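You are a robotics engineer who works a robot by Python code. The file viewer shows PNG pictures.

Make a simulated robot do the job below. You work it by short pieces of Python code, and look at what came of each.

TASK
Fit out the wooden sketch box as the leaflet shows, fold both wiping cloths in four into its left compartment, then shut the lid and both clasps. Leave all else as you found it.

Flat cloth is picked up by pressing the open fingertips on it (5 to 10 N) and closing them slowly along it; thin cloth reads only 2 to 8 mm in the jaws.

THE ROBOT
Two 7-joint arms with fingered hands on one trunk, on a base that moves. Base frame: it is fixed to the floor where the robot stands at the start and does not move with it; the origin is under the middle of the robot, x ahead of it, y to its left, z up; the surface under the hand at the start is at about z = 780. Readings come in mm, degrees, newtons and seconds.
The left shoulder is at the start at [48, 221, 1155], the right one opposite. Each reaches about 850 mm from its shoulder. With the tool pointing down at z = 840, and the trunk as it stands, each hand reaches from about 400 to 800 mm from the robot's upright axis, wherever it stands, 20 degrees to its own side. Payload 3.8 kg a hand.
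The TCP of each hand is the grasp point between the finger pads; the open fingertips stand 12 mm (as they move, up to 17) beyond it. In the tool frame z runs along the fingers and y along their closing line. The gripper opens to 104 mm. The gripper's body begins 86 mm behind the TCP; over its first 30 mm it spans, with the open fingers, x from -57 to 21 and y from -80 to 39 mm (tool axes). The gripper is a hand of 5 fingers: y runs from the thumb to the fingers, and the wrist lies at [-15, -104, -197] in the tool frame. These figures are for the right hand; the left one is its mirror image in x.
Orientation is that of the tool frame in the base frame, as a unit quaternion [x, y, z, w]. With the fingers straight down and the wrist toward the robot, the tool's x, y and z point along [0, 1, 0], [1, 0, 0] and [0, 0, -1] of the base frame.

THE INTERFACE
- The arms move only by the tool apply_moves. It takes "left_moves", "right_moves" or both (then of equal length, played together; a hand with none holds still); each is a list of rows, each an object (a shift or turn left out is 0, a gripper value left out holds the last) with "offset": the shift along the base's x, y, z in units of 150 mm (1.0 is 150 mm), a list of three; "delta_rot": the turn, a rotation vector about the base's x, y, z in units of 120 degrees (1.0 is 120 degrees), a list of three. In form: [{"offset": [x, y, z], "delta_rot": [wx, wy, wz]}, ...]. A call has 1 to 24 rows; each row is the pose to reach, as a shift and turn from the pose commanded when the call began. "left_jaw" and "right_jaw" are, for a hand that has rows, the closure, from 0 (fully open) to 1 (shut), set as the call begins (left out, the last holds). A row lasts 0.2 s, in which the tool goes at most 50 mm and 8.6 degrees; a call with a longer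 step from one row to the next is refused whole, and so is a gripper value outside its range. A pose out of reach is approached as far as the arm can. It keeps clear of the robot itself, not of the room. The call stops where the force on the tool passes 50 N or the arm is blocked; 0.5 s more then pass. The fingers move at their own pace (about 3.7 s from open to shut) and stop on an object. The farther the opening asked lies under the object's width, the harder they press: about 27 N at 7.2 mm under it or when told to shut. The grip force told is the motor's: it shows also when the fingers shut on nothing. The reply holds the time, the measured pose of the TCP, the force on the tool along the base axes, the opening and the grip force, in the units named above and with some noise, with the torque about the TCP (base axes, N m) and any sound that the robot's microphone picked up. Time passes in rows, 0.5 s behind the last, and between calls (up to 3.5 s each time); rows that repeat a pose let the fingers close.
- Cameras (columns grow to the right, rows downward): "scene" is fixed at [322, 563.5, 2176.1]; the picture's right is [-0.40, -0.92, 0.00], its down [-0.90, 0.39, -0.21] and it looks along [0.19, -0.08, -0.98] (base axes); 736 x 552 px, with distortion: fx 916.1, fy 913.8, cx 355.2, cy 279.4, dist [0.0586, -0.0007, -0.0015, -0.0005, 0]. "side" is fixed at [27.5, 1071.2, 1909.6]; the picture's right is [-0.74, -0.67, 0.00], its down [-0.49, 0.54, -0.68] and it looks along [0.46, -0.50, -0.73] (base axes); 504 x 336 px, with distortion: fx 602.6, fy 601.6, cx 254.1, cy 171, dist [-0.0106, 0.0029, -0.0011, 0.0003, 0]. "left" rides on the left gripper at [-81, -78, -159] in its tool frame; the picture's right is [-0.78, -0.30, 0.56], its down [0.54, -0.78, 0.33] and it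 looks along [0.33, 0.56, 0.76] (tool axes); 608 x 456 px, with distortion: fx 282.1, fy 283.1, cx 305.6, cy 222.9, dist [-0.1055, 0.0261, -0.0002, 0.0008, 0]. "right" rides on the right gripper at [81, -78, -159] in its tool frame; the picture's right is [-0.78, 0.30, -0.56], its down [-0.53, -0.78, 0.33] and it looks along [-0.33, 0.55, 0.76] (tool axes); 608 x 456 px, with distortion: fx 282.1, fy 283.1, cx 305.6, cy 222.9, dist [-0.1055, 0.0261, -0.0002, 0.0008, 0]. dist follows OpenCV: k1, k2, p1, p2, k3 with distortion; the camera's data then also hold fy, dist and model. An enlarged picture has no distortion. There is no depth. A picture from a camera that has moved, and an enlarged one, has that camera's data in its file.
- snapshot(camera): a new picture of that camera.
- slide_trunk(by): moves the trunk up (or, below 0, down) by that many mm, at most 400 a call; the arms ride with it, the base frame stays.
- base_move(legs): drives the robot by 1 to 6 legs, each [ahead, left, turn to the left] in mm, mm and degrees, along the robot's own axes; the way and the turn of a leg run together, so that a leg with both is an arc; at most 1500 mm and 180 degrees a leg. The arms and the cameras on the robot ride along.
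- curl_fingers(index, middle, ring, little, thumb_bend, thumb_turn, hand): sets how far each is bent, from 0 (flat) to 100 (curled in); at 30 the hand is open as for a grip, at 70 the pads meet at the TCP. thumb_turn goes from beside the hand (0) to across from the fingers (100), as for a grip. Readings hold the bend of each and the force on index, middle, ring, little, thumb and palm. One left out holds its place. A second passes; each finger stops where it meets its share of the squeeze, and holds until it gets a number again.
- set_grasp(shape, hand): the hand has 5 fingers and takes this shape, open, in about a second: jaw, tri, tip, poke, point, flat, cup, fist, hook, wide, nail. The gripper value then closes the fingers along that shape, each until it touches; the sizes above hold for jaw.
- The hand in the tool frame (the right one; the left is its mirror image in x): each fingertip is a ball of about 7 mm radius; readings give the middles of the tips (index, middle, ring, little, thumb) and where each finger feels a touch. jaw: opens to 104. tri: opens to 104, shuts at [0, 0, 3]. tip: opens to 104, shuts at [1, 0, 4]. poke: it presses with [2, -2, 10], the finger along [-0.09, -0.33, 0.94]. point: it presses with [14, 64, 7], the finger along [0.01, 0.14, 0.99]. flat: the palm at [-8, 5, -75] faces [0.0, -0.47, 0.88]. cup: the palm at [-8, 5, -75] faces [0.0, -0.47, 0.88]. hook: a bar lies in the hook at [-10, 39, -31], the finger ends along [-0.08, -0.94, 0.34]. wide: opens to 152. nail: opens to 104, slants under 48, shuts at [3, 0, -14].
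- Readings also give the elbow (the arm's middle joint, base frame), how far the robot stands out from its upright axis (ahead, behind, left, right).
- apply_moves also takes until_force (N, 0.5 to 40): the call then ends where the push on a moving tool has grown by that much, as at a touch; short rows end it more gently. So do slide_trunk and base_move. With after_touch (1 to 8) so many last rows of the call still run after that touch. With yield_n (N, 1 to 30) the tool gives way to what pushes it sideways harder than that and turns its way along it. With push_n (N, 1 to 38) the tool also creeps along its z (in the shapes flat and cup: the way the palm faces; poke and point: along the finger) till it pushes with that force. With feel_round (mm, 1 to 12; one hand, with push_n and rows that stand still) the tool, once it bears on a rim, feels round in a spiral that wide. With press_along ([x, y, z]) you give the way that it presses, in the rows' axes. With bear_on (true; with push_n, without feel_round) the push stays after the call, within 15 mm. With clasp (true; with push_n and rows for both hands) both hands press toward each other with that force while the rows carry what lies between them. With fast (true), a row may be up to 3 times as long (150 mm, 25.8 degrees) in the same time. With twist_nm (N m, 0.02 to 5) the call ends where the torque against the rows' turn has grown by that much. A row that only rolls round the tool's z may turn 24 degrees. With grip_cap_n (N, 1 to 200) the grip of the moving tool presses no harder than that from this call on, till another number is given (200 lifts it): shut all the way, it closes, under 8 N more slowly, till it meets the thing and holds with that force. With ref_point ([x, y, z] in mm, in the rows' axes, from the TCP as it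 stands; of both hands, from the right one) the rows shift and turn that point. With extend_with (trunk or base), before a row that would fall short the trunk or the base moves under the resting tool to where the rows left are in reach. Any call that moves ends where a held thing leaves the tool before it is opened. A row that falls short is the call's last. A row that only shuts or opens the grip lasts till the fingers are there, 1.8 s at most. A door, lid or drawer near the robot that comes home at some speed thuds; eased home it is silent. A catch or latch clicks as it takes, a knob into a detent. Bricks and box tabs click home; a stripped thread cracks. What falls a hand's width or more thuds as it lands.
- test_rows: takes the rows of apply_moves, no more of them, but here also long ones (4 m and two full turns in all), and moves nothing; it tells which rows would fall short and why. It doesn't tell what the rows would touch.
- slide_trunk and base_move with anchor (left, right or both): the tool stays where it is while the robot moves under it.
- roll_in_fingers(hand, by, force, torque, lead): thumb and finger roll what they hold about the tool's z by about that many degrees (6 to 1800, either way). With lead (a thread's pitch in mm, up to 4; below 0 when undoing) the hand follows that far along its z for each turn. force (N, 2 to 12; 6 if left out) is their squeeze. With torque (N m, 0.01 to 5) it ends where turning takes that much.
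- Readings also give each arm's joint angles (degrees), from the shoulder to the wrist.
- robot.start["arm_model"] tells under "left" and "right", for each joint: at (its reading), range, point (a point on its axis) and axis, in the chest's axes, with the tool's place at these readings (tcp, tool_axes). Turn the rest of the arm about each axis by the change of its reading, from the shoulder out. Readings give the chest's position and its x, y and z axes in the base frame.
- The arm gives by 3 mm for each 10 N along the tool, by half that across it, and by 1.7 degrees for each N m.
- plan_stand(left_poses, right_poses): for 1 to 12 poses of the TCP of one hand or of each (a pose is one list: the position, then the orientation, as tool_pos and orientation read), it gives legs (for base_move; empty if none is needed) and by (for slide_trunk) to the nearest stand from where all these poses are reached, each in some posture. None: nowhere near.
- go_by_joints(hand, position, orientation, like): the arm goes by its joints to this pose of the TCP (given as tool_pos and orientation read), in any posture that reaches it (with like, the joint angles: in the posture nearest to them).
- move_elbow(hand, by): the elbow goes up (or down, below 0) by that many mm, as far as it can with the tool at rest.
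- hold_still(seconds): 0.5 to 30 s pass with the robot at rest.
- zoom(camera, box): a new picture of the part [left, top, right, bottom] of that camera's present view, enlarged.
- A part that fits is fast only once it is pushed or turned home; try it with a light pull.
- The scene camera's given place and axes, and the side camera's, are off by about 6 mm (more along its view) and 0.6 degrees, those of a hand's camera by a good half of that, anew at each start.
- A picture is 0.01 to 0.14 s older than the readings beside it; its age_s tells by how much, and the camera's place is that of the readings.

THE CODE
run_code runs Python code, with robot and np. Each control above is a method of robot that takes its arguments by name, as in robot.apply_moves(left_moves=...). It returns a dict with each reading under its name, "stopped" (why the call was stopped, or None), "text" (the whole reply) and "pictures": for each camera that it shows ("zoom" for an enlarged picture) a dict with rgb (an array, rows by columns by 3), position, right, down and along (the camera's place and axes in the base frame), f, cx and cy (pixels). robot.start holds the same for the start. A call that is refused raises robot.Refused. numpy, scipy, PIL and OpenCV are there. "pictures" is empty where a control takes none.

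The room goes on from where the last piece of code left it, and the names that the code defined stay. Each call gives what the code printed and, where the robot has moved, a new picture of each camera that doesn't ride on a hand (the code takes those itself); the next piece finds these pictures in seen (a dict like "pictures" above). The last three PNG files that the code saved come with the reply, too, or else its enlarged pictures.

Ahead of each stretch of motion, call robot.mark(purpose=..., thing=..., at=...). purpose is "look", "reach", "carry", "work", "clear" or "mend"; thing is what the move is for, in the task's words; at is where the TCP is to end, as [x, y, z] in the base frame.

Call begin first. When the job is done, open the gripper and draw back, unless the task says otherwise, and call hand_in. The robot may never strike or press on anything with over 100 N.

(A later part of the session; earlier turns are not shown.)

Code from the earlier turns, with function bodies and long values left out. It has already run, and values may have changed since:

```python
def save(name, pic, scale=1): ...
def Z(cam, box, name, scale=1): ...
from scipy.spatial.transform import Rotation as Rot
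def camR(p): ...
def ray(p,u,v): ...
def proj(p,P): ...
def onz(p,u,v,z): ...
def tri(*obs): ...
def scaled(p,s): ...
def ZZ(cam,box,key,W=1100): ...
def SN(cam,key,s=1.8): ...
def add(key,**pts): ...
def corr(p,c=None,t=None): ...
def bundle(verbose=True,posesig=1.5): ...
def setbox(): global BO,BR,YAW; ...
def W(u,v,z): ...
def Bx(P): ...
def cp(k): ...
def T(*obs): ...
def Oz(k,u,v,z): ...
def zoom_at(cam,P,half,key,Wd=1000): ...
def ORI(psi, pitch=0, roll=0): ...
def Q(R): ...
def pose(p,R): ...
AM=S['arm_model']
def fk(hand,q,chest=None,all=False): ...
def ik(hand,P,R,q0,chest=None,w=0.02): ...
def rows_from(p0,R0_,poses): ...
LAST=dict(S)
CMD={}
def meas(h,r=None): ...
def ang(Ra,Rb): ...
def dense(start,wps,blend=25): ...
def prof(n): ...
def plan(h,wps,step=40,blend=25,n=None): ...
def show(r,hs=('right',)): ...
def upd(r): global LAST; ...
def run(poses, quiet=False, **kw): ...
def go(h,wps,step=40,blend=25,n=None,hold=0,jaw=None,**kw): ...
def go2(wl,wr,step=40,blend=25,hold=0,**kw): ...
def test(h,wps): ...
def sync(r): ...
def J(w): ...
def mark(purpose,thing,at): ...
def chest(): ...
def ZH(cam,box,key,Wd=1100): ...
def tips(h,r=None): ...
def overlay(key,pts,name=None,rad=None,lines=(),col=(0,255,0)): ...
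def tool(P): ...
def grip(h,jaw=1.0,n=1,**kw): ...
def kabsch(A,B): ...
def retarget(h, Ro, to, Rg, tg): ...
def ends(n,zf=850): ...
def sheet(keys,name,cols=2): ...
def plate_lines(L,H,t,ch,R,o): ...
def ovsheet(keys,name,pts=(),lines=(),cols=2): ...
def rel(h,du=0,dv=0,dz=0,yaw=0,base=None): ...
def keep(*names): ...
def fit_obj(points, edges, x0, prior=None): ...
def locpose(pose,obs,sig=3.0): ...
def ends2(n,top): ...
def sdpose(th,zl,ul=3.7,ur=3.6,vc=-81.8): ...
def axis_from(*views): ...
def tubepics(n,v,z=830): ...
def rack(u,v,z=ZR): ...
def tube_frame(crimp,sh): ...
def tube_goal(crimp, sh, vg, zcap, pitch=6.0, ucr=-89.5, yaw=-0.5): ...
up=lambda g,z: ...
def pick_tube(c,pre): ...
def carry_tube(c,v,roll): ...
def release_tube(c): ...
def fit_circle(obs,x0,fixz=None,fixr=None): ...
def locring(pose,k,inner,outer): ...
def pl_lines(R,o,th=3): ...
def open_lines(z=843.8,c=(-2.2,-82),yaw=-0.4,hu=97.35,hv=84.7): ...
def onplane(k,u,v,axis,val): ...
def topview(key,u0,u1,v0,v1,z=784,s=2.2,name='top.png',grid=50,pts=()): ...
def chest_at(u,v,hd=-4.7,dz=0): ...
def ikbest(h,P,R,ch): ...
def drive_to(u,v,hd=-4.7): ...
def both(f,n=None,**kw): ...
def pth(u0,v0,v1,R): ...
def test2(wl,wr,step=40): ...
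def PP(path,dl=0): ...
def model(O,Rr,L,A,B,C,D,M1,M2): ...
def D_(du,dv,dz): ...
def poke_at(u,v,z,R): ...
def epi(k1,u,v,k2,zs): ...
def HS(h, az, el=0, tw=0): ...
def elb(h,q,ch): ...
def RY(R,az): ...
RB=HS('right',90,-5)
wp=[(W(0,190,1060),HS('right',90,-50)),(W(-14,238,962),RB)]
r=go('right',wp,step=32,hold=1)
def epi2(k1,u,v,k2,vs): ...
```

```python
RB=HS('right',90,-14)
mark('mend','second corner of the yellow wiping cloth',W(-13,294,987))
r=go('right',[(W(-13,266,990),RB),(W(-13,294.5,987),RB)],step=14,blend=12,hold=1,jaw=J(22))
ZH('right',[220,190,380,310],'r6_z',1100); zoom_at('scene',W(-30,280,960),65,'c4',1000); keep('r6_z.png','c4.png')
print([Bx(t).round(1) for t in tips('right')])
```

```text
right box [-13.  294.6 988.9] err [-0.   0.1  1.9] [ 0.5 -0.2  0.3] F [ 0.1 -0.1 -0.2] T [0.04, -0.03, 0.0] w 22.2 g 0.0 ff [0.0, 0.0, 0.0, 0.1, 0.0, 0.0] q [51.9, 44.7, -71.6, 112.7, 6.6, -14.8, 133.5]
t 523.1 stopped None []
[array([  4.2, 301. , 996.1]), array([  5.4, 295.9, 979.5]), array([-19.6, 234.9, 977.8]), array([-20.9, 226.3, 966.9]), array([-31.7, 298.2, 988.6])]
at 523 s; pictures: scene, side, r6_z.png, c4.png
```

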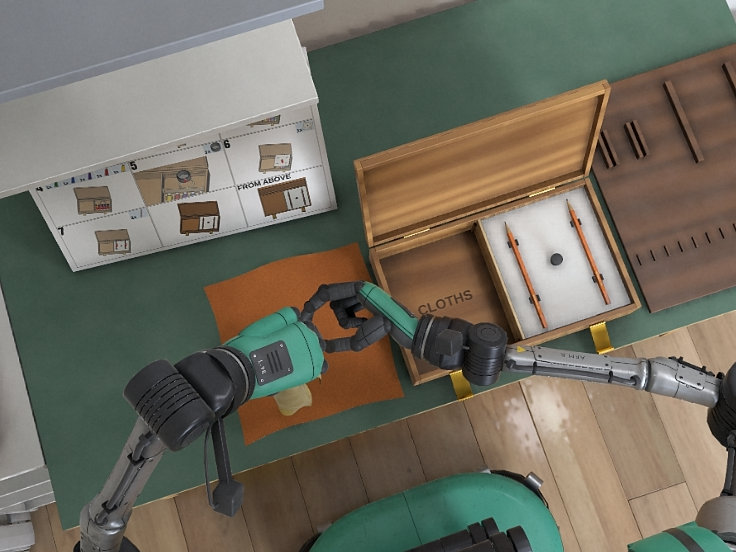

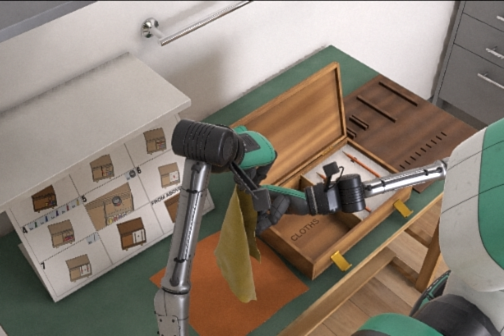

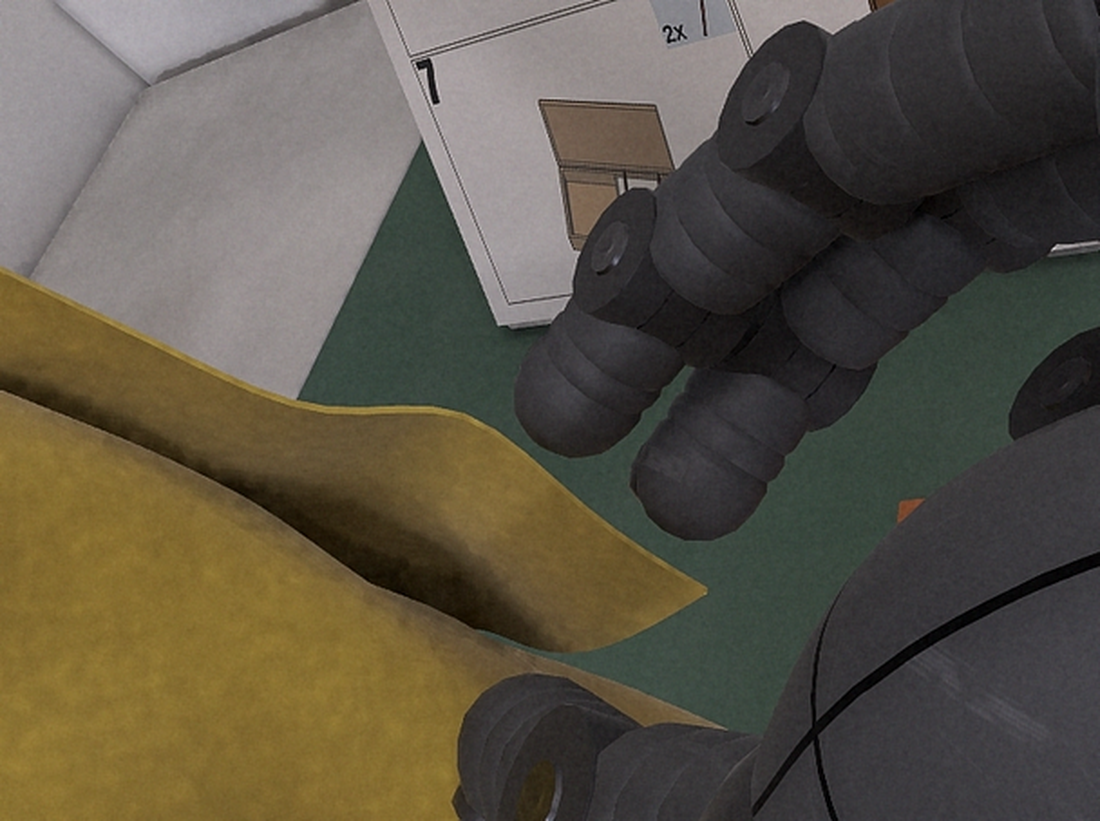

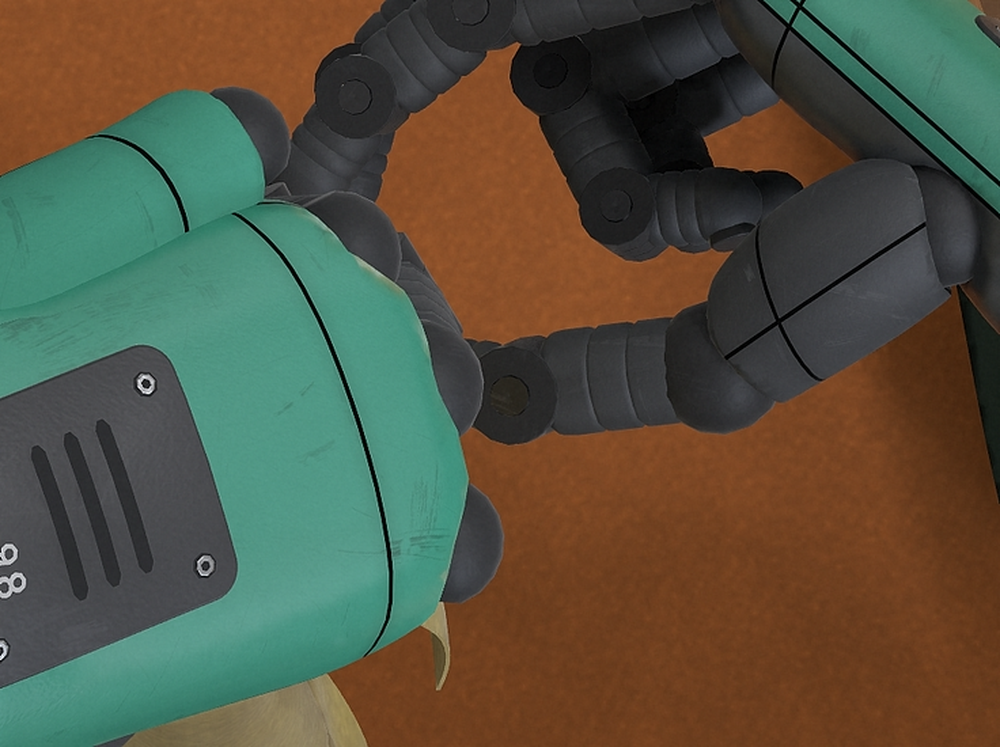

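```python
r=go('right',[(W(-9,294.5,987),RB)],n=2,hold=5,jaw=1,grip_cap_n=12)
print(r['right_fingertips'])
ZH('right',[220,190,380,310],'r6_z',1100); keep('r6_z.png')
```

```text
right box [ -8.8 295.  988.7] err [0.2 0.4 1.7] [ 0.5 -0.2  0.3] F [-0.1  0.  -0.2] T [0.04, -0.02, -0.02] w 0.0 g 12.2 ff [0.0, 0.0, 0.0, 0.1, 0.1, 0.0] q [52.5, 44.4, -72.0, 111.8, 7.1, -14.3, 133.4]
t 525.3 stopped None []
[[8.7, 1.3, 4.2], [-8.2, 2.8, 5.6], [-24.4, -7.0, -56.6], [-36.0, -8.0, -64.2], [0.3, -5.5, 4.2]]
at 525 s; pictures: scene, side, r6_z.png
```

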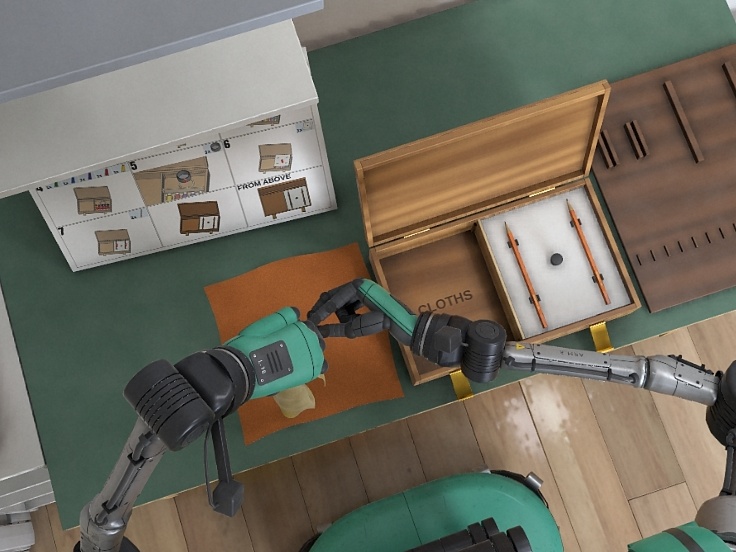

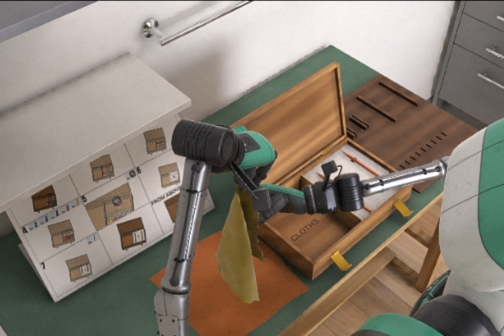

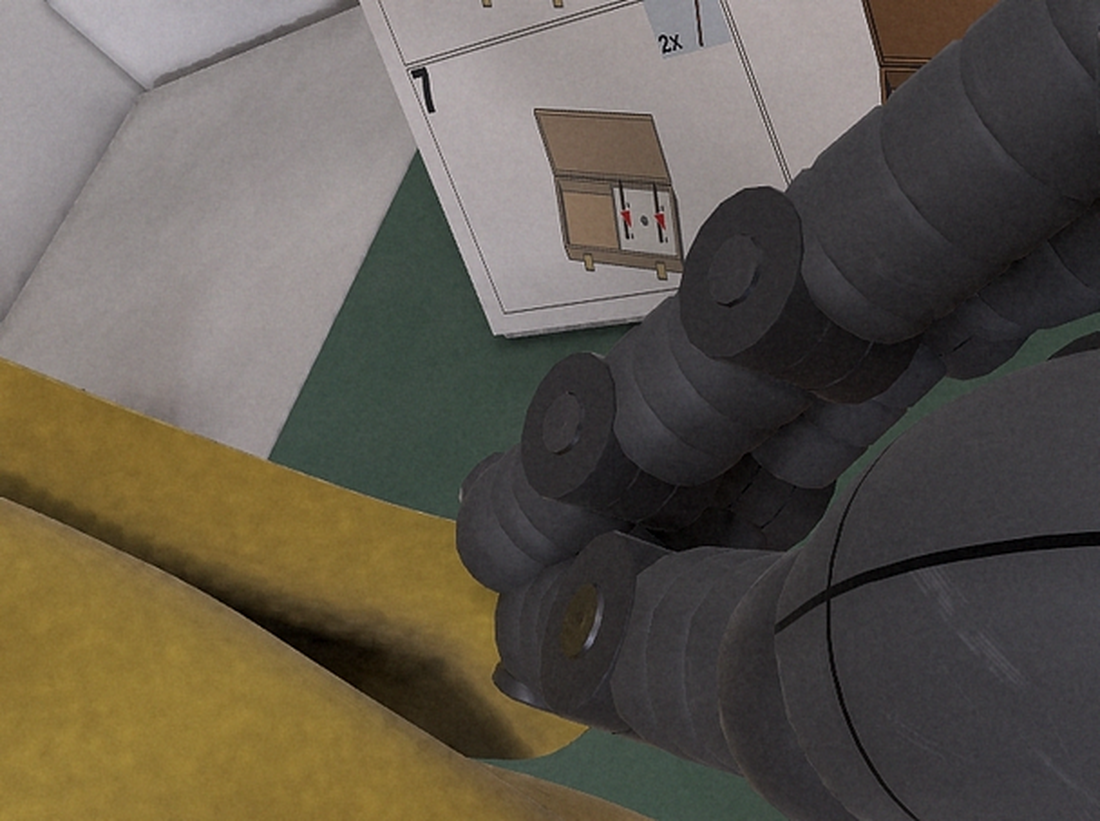

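```python
r=go('right',[(W(-3,276,992),RB)],step=10,hold=2)
print(r['right_fingertips'])
ZH('right',[200,190,380,325],'r7_z',1100); keep('r7_z.png')
```

```text
right box [ -3.2 276.3 993.8] err [-0.2  0.3  1.8] [ 0.5 -0.2  0.3] F [-0.2  0.2  0.7] T [0.07, -0.02, 0.01] w 0.0 g 12.2 ff [0.0, 0.0, 0.0, 0.0, 0.0, 0.0] q [54.4, 47.6, -72.7, 112.2, 9.6, -12.0, 133.1]
t 528.9 stopped None []
[[7.7, 2.2, 3.9], [-13.4, -0.7, 3.3], [-24.9, -3.6, -66.2], [-36.8, -6.3, -71.4], [-0.9, -1.4, 2.7]]
at 529 s; pictures: scene, side, r7_z.png
```

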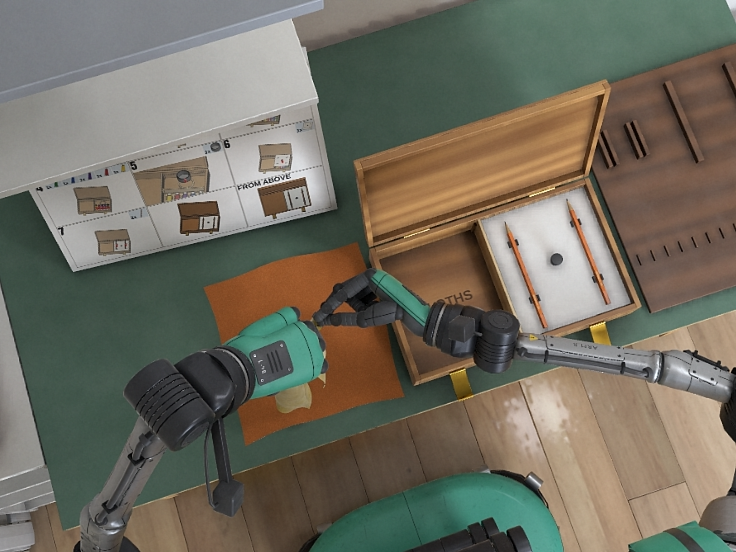

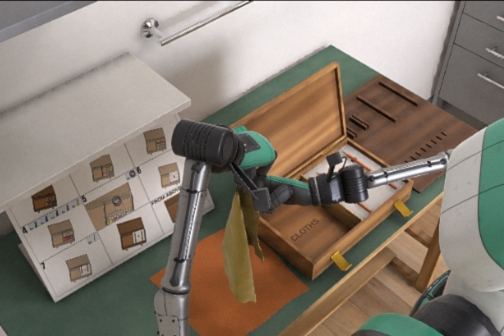

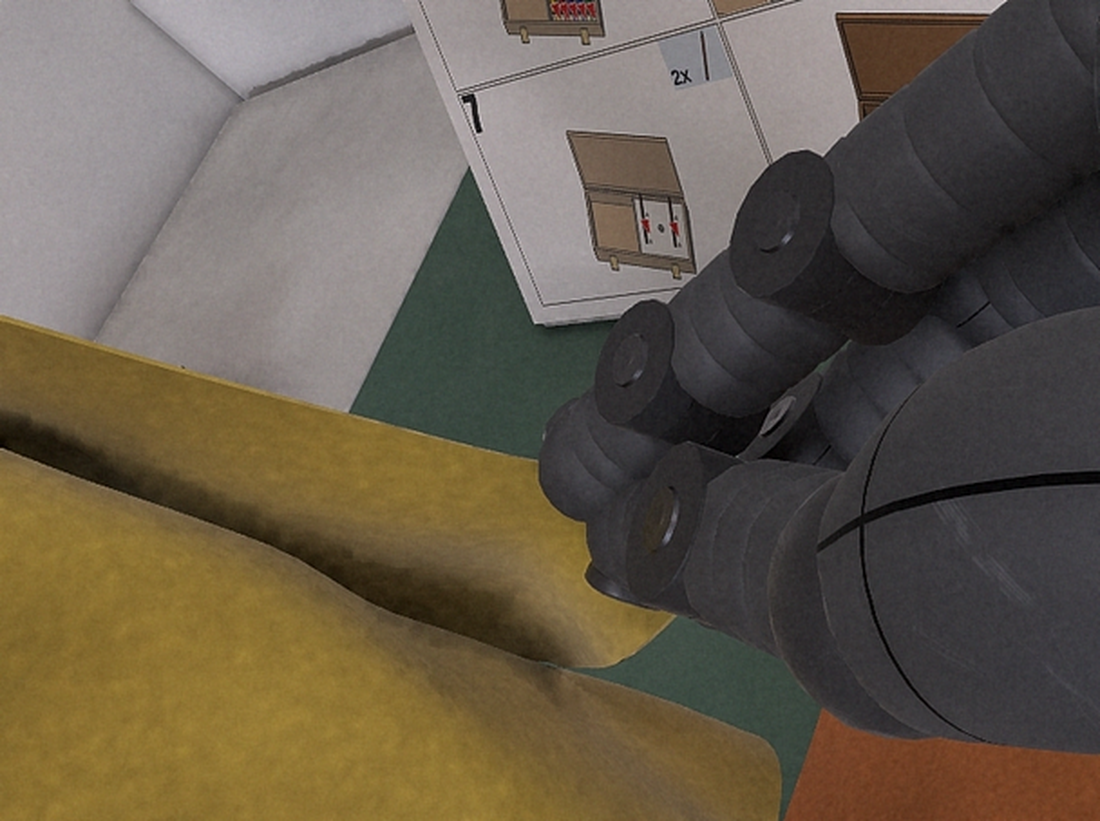

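```python
def slerp(A,B,t): return Rot.from_rotvec(Rot.from_matrix(B@A.T).as_rotvec()*t).as_matrix()@A
wl=[(W(-75,335,1160),ORI(-90,-8)),(W(-92,340,1120),ORI(-90,0))]
wr=[(W(62,300,1055),slerp(RB,ORI(90),0.5)),(W(108,340,1120),ORI(90))]
test2(wl,wr,26)
```

```text
dist [197. 194. 189. 186. 183. 180. 177. 175. 174. 173. 173. 173. 173. 173. 174. 175. 177. 179. 182. 186. 190. 195. 198. 200.]
right hand would fall short: row 22, 23, 24 (row 22: the arm is stretched; short by 6.0 mm and 4.0 degrees; no clear posture reaches the last pose from here; it does with the base 100.0 mm ahead and 0.0 to the left; it does with the tool turned by [19.0, -23.0, 0.0] degrees about the base axes; with extend_with the robot looks for a place from which the rows are in reach)
left fingertips at the last pose, as now bent (base frame): [[435.0, 608.0, 1119.0], [458.0, 603.0, 1118.0], [470.0, 608.0, 1188.0], [482.0, 609.0, 1192.0], [448.0, 609.0, 1119.0]]
right fingertips at the last pose, as now bent (base frame): [[637.0, 593.0, 1117.0], [658.0, 588.0, 1117.0], [670.0, 585.0, 1187.0], [681.0, 582.0, 1192.0], [646.0, 588.0, 1118.0]]
at 529 s; pictures: scene, side
```

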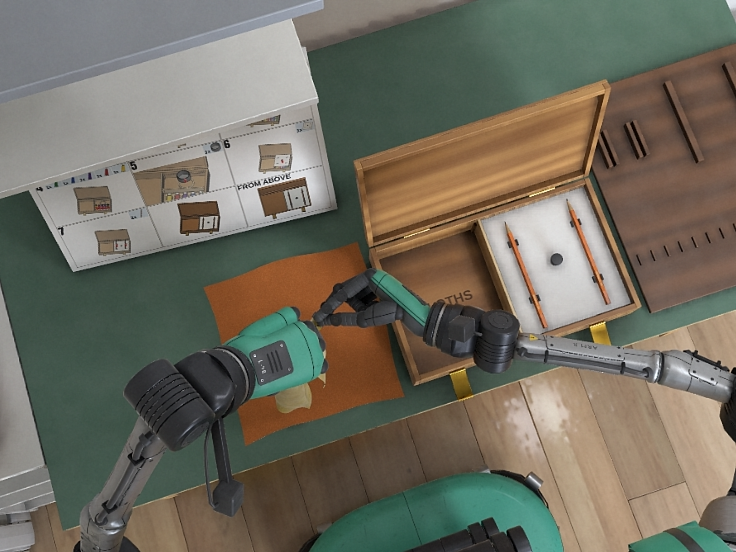

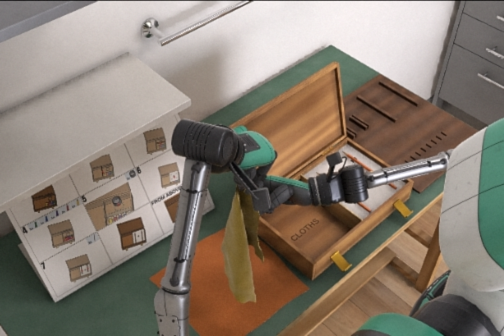

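```python
qL=np.array(LAST['left_joint angles']); qR=np.array([80,50,-60,100,60,-70,0.])
def marg(h,q):
    rg=np.array(AM[h]['range']); return np.min(np.minimum(q-rg[:,0],rg[:,1]-q))
for bv in (340,380,420):
  for dz in (0,-70,-130):
    ch=chest_at(-494,bv,-4.1,dz); o=[]
    for (v,z) in [(450,1080),(610,920),(470,800)]:
        q,e=ikbest('right',W(62,v,z),ORI(90),ch); q2,e2=ikbest('left',W(-155,v,z),ORI(-90),ch)
        o.append(f"R{e:.0f}/el{q[3]:.0f} L{e2:.0f}/el{q2[3]:.0f}")
    print(bv,dz,o)
P=lambda u,v,z,R:[*map(float,W(u,v,z)),*map(float,Rot.from_matrix(R).as_quat())]
print(robot.plan_stand(left_poses=[P(-155,v,z,ORI(-90)) for v,z in [(450,1080),(610,920),(470,800)]],right_poses=[P(62,v,z,ORI(90)) for v,z in [(450,1080),(610,920),(470,800)]])['text'])
```

```text
340 0 ['R0/el51 L0/el127', 'R30/el23 L0/el120', 'R0/el23 L0/el117']
340 -70 ['R0/el43 L0/el121', 'R27/el23 L0/el121', 'R0/el41 L0/el124']
340 -130 ['R0/el26 L0/el115', 'R28/el23 L0/el121', 'R0/el48 L0/el128']
380 0 ['R0/el58 L0/el126', 'R13/el17 L0/el123', 'R0/el39 L0/el117']
380 -70 ['R0/el51 L0/el121', 'R10/el18 L0/el125', 'R0/el51 L0/el124']
380 -130 ['R0/el39 L0/el114', 'R11/el18 L0/el124', 'R0/el56 L0/el127']
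420 0 ['R0/el63 L0/el124', 'R0/el22 L0/el125', 'R0/el47 L0/el115']
420 -70 ['R0/el57 L0/el119', 'R0/el29 L0/el127', 'R0/el57 L0/el122']
420 -130 ['R0/el47 L0/el112', 'R0/el26 L0/el126', 'R0/el62 L0/el126']
legs: [[75.0, 150.0, 0.0], [0.0, 0.0, 15.0]]
by: -100.0
at 529 s; pictures: scene, side
```

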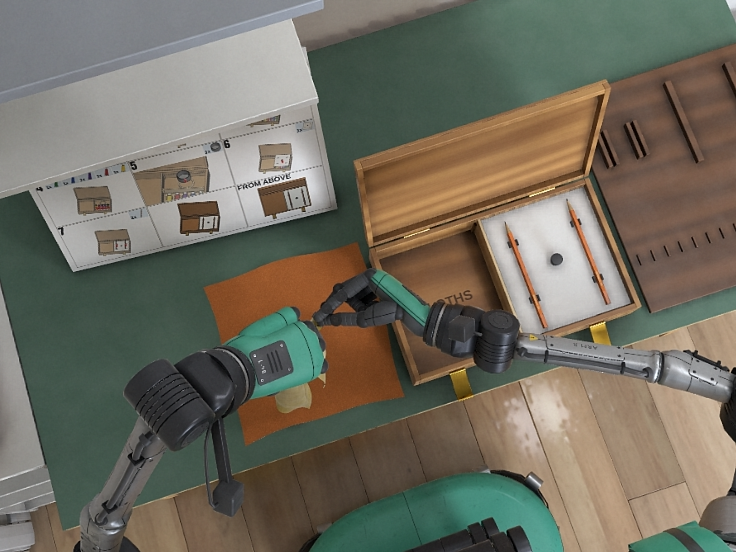

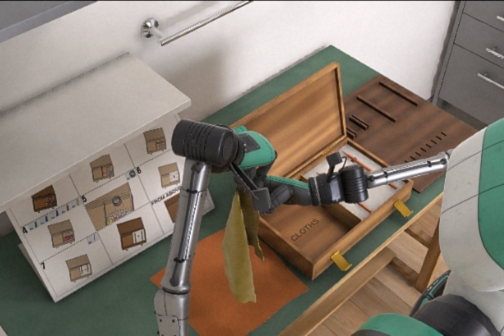

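```python
wl=[(W(-112,310,1160),ORI(-90,-8)),(W(-160,275,1125),ORI(-90,0))]
wr=[(W(22,270,1058),slerp(RB,ORI(90),0.5)),(W(38,275,1125),ORI(90))]
test2(wl,wr,26)
```

```text
dist [197. 193. 189. 185. 182. 179. 177. 175. 174. 173. 172. 172. 172. 172. 172. 173. 175. 177. 180. 184. 188. 193. 196. 198.]
every row is in reach
left fingertips at the last pose, as now bent (base frame): [[362.0, 549.0, 1124.0], [385.0, 544.0, 1123.0], [397.0, 549.0, 1193.0], [409.0, 550.0, 1197.0], [375.0, 550.0, 1124.0]]
right fingertips at the last pose, as now bent (base frame): [[562.0, 534.0, 1122.0], [583.0, 529.0, 1122.0], [595.0, 525.0, 1192.0], [606.0, 523.0, 1197.0], [570.0, 529.0, 1123.0]]
at 529 s; pictures: scene, side
```

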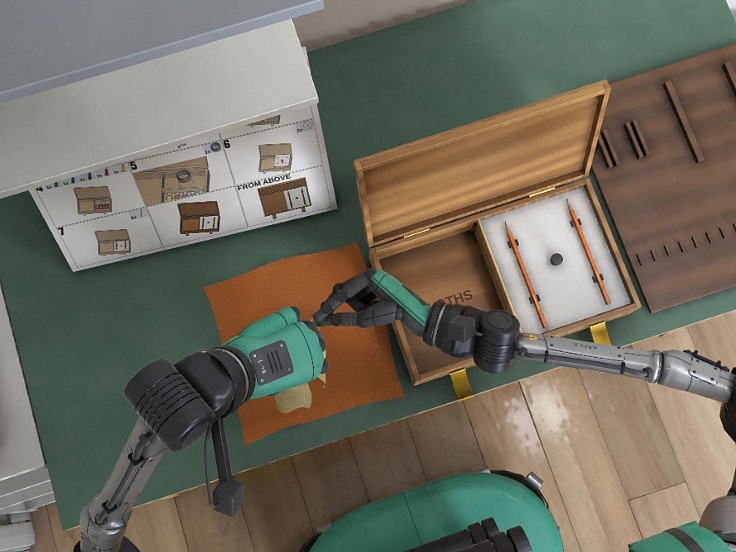

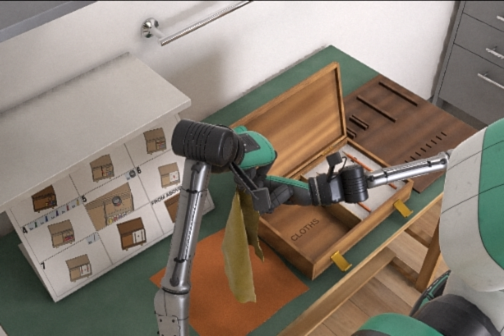

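```python
mark('mend','yellow wiping cloth',W(38,275,1125))
r=go2(wl,wr,step=26,hold=2)
print(r['left_fingertips'],r['right_fingertips'])
zoom_at('side',W(-60,275,1020),110,'s4',1100); ZH('right',[100,190,380,400],'r7_z',1000); ZH('left',[230,170,510,380],'l7_z',1000); keep('s4.png','r7_z.png','l7_z.png')
```

```text
left box [-159.8  274.8 1126.9] err [ 0.2 -0.2  1.9] [ 0.1 -0.3  0.2] F [-0.2  0.1  0.2] T [0.0, -0.06, 0.0] w 0.0 g 14.2 ff [0.0, 0.0, 0.0, 0.0, 0.1, 0.0] q [67.7, 36.9, -35.2, 123.7, 98.6, -96.3, -10.8]
right box [  37.6  275.  1126.3] err [-0.4  0.   1.3] [-0.3  0.4  0.2] F [ 0.2 -0.2 -0.4] T [0.03, 0.04, -0.02] w 0.0 g 3.4 ff [0.1, 0.0, 0.0, 0.0, 0.0, 0.0] q [128.1, 12.0, -122.3, 65.4, -20.3, 61.2, 123.1]
t 535.4 stopped None []
[[-10.0, -0.9, 2.8], [13.3, 2.0, 4.0], [24.6, -4.2, -66.3], [37.4, -6.1, -70.3], [3.0, -3.2, 2.6]] [[10.9, 6.0, 4.4], [-10.5, -5.3, -1.5], [-24.7, -7.7, -59.8], [-35.5, -7.6, -66.0], [2.1, 4.6, 0.3]]
at 537 s; pictures: scene, side, s4.png, r7_z.png, l7_z.png
```

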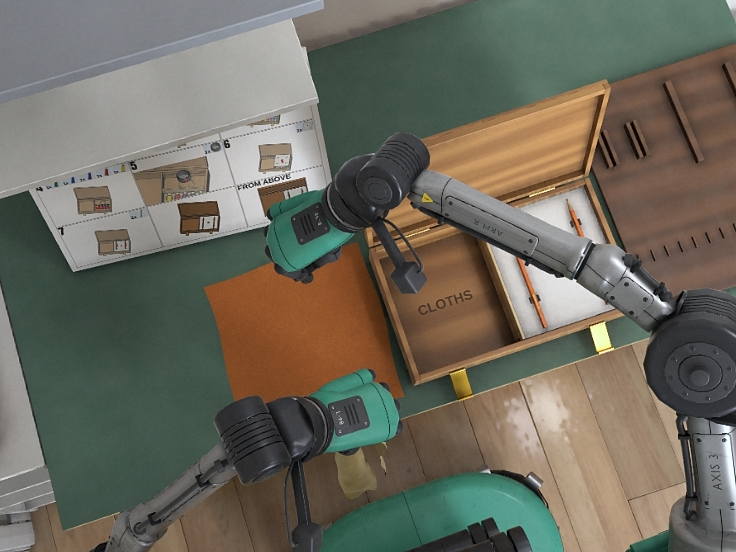

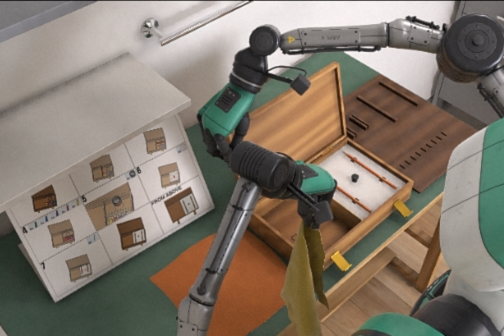

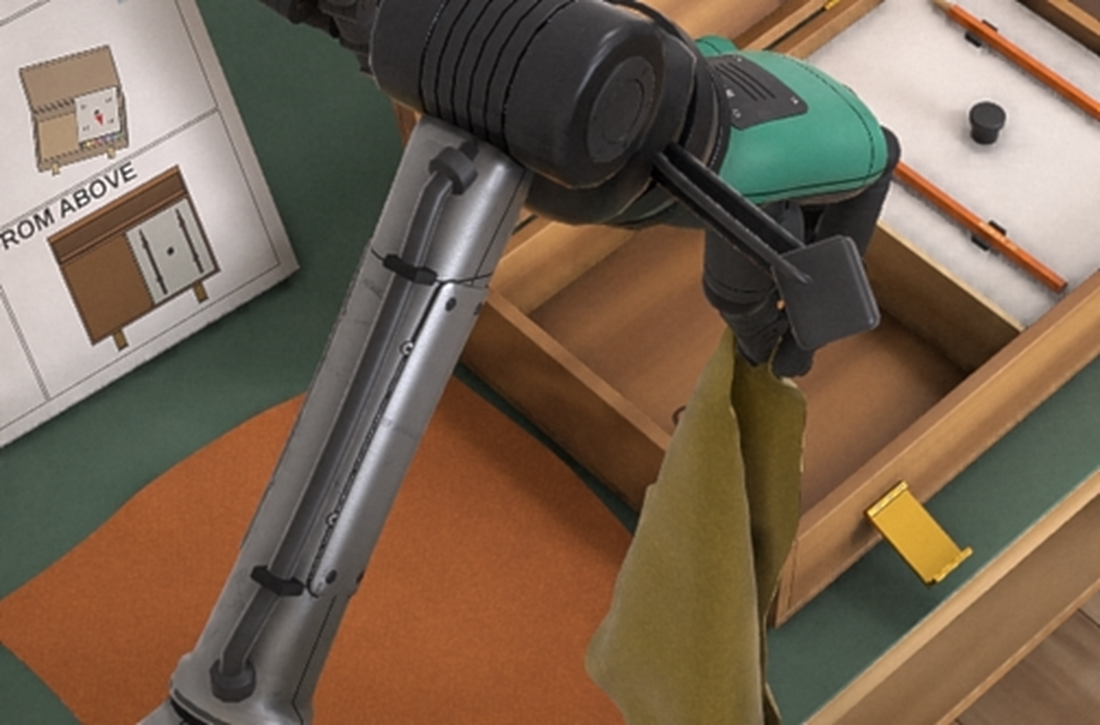

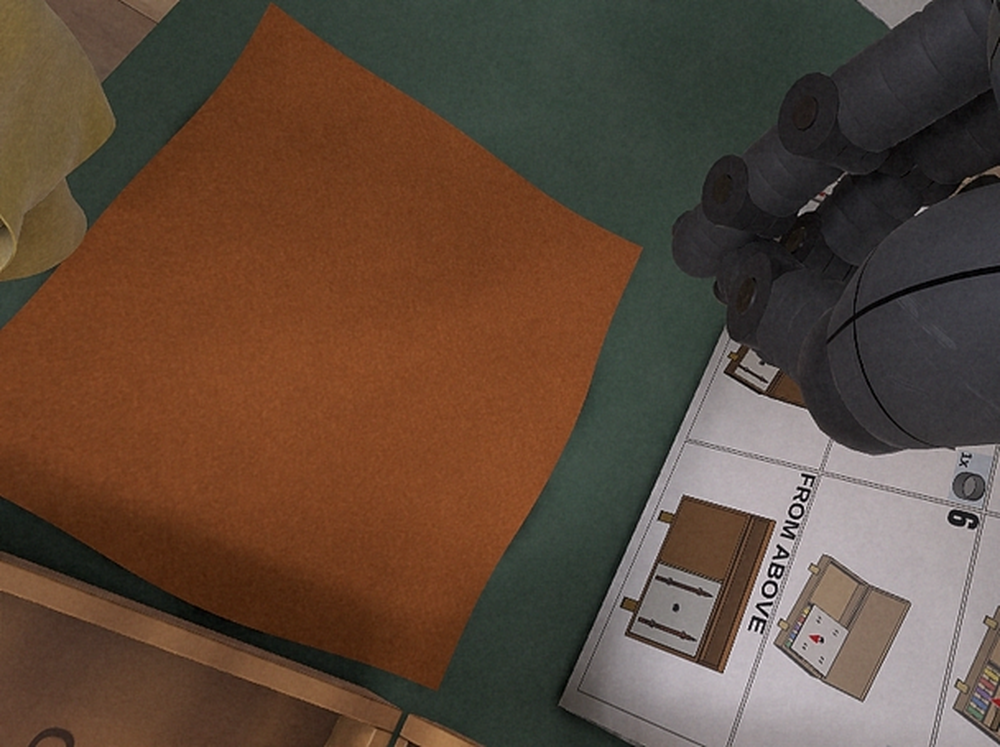

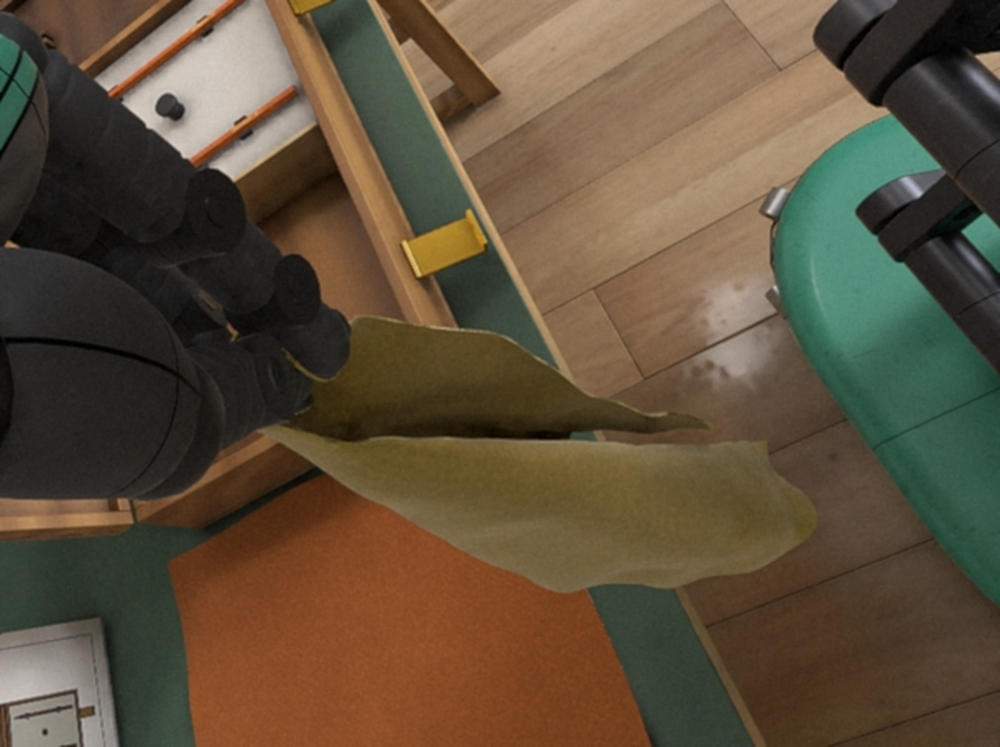

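```python
RB=HS('right',90,-14)
wl=[(W(-75,280,1175),ORI(-90,-8))]
wr=[(W(10,205,1060),slerp(RB,ORI(90),0.5)),(W(-25,155,1005),RB)]
mark('mend','second corner of the yellow wiping cloth',W(0,420,990))
r=go2(wl,wr,step=30,hold=0,right_jaw=J(26),grip_cap_n=10)
print(r['left_fingertips'],r['right_fingertips'])
```

```text
left box [ -75.2  279.5 1177. ] err [-0.2 -0.5  2. ] [ 0.2 -0.2  0.1] F [-0.6 -0.1  0.1] T [0.01, -0.06, 0.02] w 0.0 g 10.1 ff [0.0, 0.0, 0.0, 0.0, 0.0, 0.0] q [78.0, 31.3, -36.7, 106.8, 94.1, -99.1, -22.7]
right box [ -25.5  155.2 1005.8] err [-0.5  0.3  0.8] [-0.1 -0.   0.4] F [ 0.1  0.1 -0.2] T [0.03, -0.02, -0.01] w 26.1 g 0.1 ff [0.1, 0.1, 0.1, 0.1, 0.1, 0.0] q [60.1, 71.1, -79.2, 119.4, 32.0, 3.4, 117.8]
t 541.7 stopped None []
[[-10.0, 1.1, 4.2], [9.1, 3.3, 5.3], [24.6, -4.2, -66.3], [37.4, -6.1, -70.3], [0.0, -2.2, 3.5]] [[8.7, 20.3, 3.7], [-8.1, 19.3, 3.7], [-25.1, -6.9, -55.6], [-36.0, -7.9, -62.1], [-1.0, -21.4, 2.5]]
at 542 s; pictures: scene, side
```

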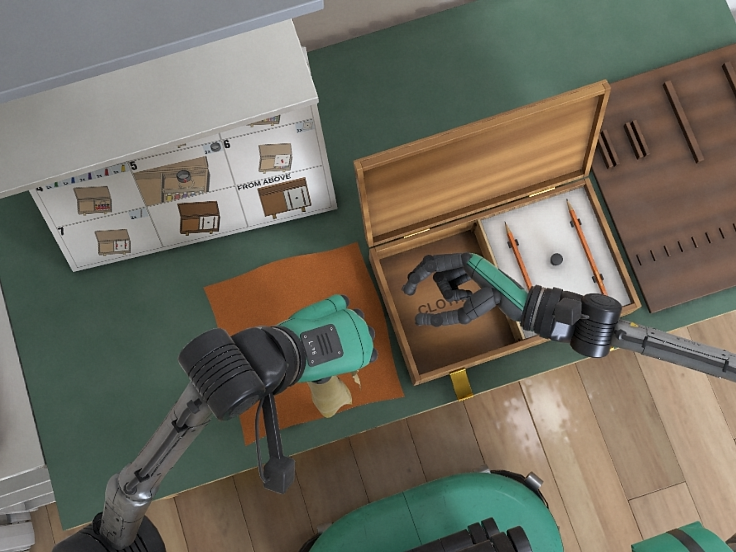

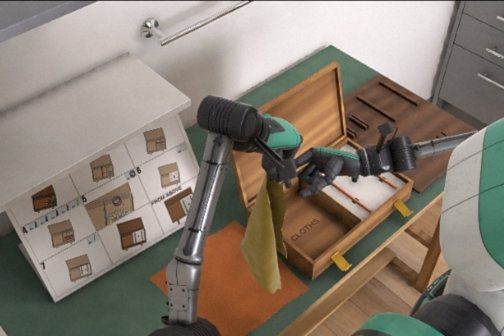

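```python
print(LAST['stands out'],LAST['left_elbow'])
r=drive_to(-468,430,-4.1)
print(r['left_fingertips'])
Pl=Bx(CMD['left'][0])
SN('right','r8',1.7); zoom_at('scene',W(Pl[0]+20,Pl[1]-30,1000),110,'c8',1000); keep('r8.png','c8.png')
```

```text
[530.0, 360.0, 430.0, 560.0] [349.1, 856.0, 1140.9]
leg [ 28.2 209.3   0. ]
base [-472.4  423.6    0. ] -3.6 None
left box [ -48.2  487.5 1177.1] err [0. 0. 0.] [0. 0. 0.] F [-0.4  0.   0. ] T [0.0, -0.03, 0.01] w 0.0 g 10.0 ff [0.0, 0.0, 0.0, 0.0, 0.0, 0.0] q [77.7, 31.5, -36.4, 107.1, 94.0, -98.8, -22.8]
right box [   2.2  362.9 1005.6] err [0. 0. 0.] [0. 0. 0.] F [-0.1 -0.1  0. ] T [0.02, -0.01, -0.02] w 26.1 g 0.0 ff [0.0, 0.0, 0.0, 0.1, 0.1, 0.0] q [57.8, 70.9, -76.9, 119.5, 32.4, 3.0, 117.0]
t 545.6 stopped None []
[[-10.0, 1.1, 4.2], [9.1, 3.3, 5.3], [24.6, -4.2, -66.3], [37.4, -6.1, -70.3], [0.0, -2.2, 3.5]]
at 546 s; pictures: scene, side, r8.png, c8.png
```

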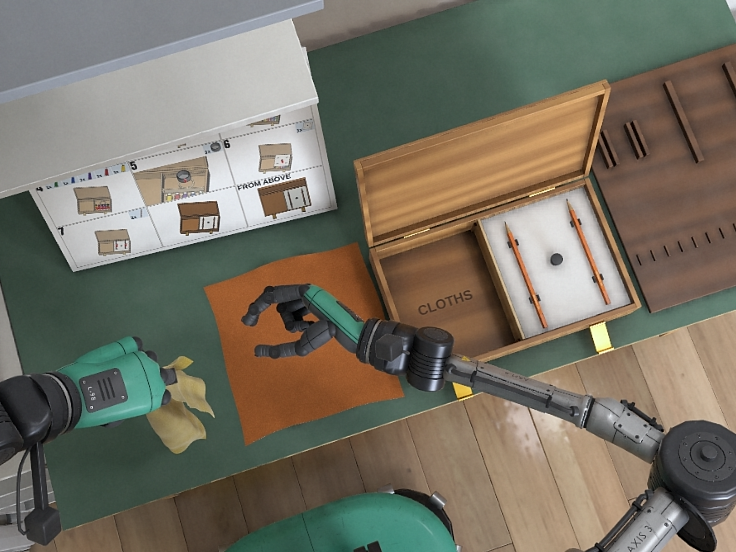

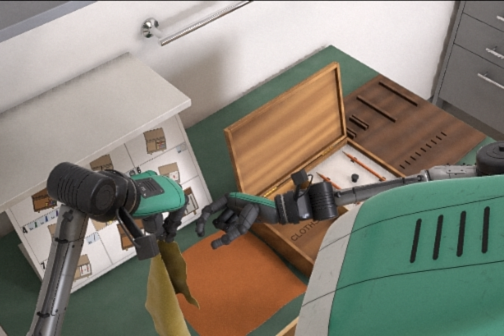

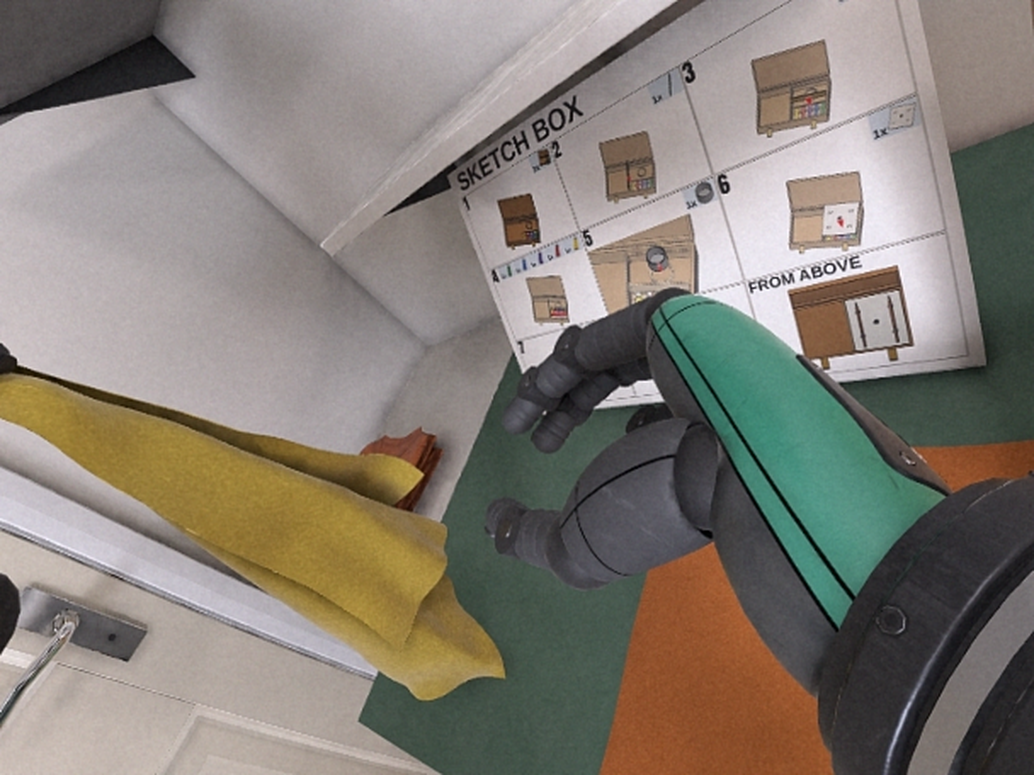

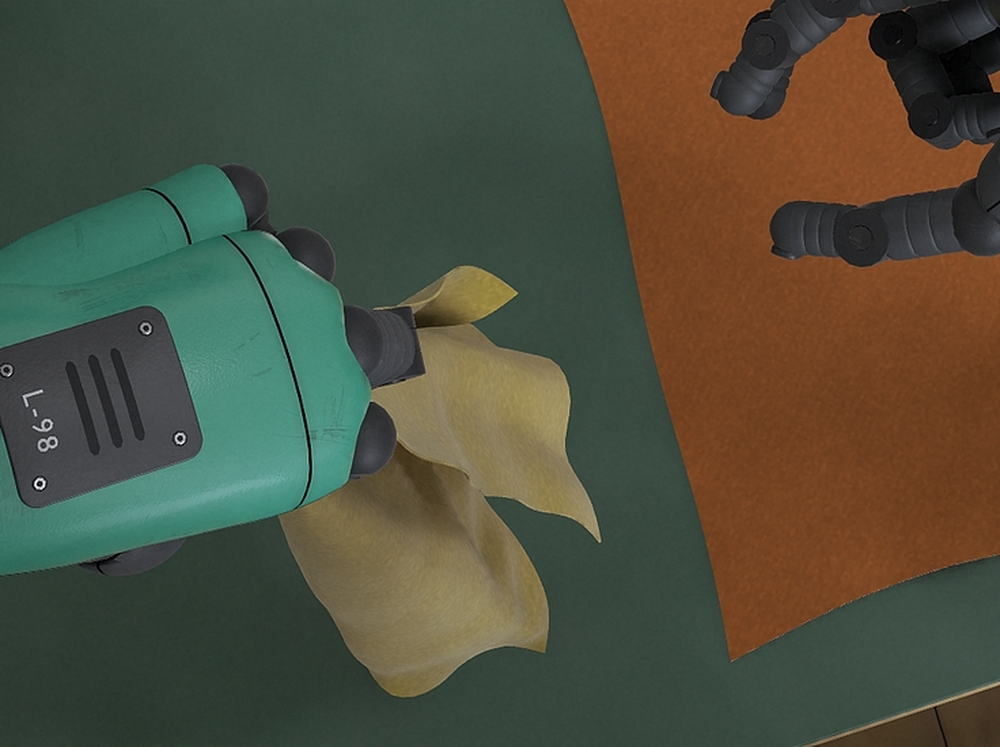

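```python
ZH('right',[170,230,290,320],'r8_z',1000); zoom_at('scene',W(-5,450,985),30,'c8',1000); keep('r8_z.png','c8.png')
```

```text
at 550 s; pictures: r8_z.png, c8.png
```

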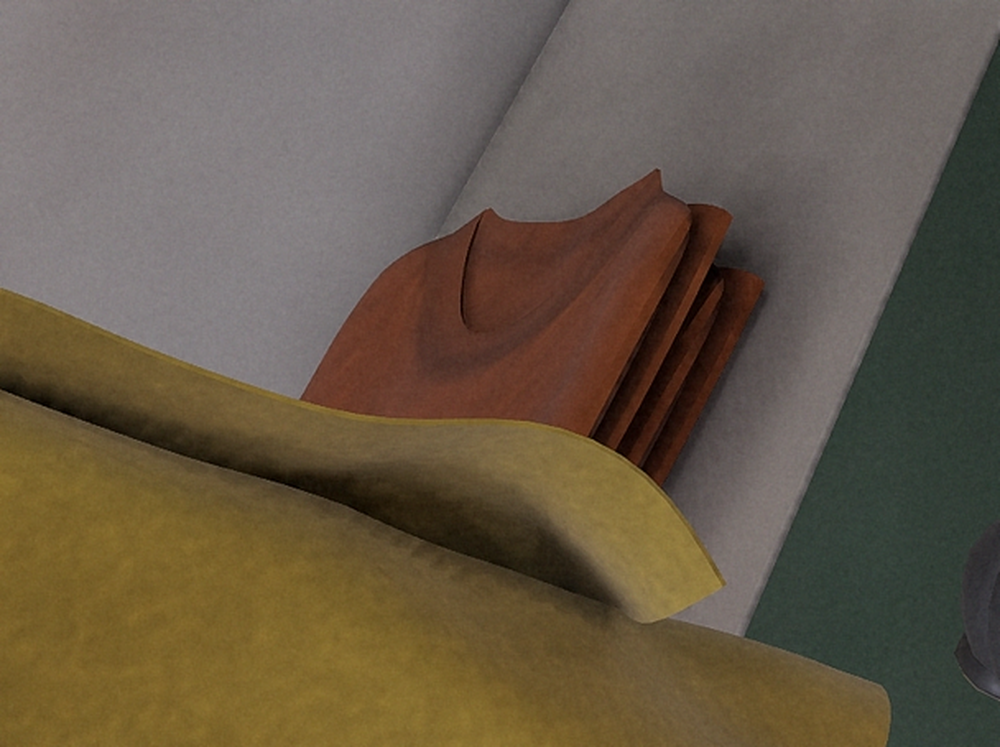

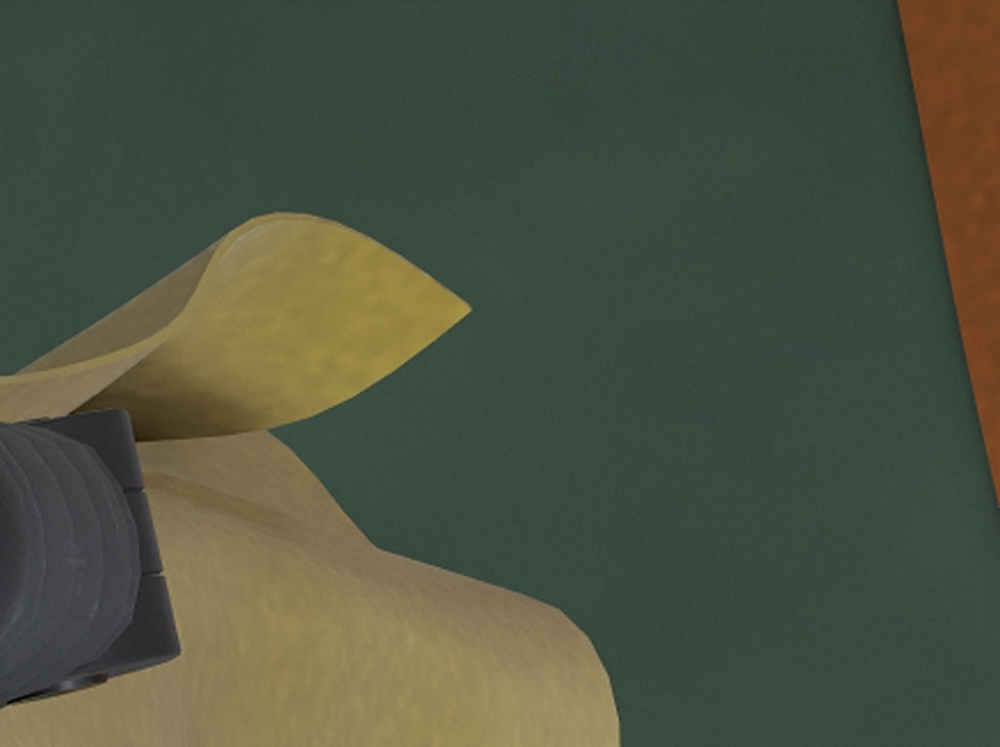

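```python
def curve_tri(k1,pts1,k2,poly2):
    poly=np.array(poly2,float); t=np.linspace(0,len(poly)-1,200); dense_=np.stack([np.interp(t,np.arange(len(poly)),poly[:,i]) for i in(0,1)],1)
    for p in pts1:
        best=min((T((k1,*p),(k2,*d)) for d in dense_[::2]),key=lambda x:sum(x[1])); print(p,best)
print('B',T(('r8_z',725,584),('c8',472,310)))
curve_tri('r8_z',[(690,530),(650,475),(600,440),(540,422),(440,420),(340,412)],'c8',[(472,310),(400,258),(340,222),(285,212),(235,232),(200,290),(165,338),(80,365),(0,378)])
curve_tri('r8_z',[(690,605),(650,622)],'c8',[(472,310),(380,375),(310,415),(240,433),(140,440)])
print('idx',T(('r8',517,415),('c8',0,0)) if 0 else '')
print([Bx(t).round(1) for t in tips('right')])
q=zoom_at('scene',W(0,365,1005),30,'c9',1000)
print([proj(cp('c9'),t).round(0) for t in tips('right')]); keep('c9.png')
```

```text
B (array([  0.6, 453.3, 970.1]), [2.7, 2.7])
(690, 530) (array([ 11.3, 483.7, 958.1]), [0.0, 0.0])
(650, 475) (array([ 10.7, 472.8, 974. ]), [0.0, 0.0])
(600, 440) (array([  3.7, 452.9, 994. ]), [0.0, 0.0])
(540, 422) (array([   1.1,  451.1, 1003. ]), [0.0, 0.0])
(440, 420) (array([   3.3,  475.8, 1001.9]), [0.0, 0.0])
(340, 412) (array([   1.5,  483.4, 1010.3]), [1.3, 1.3])
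(690, 605) (array([  0.7, 473.6, 960. ]), [0.8, 0.8])
(650, 622) (array([ -1.9, 473.7, 964.5]), [2.6, 2.6])
idx 
[array([  22.5,  368.6, 1013.2]), array([ 21.5, 364.6, 996.8]), array([ -4.6, 302.9, 994.6]), array([ -5.6, 294. , 985.6]), array([ -19.2,  365.1, 1004. ])]
[array([369., 103.]), array([447., 133.]), array([1298.,  197.]), array([1416.,  191.]), array([588., 610.])]
at 550 s; pictures: c9.png
```

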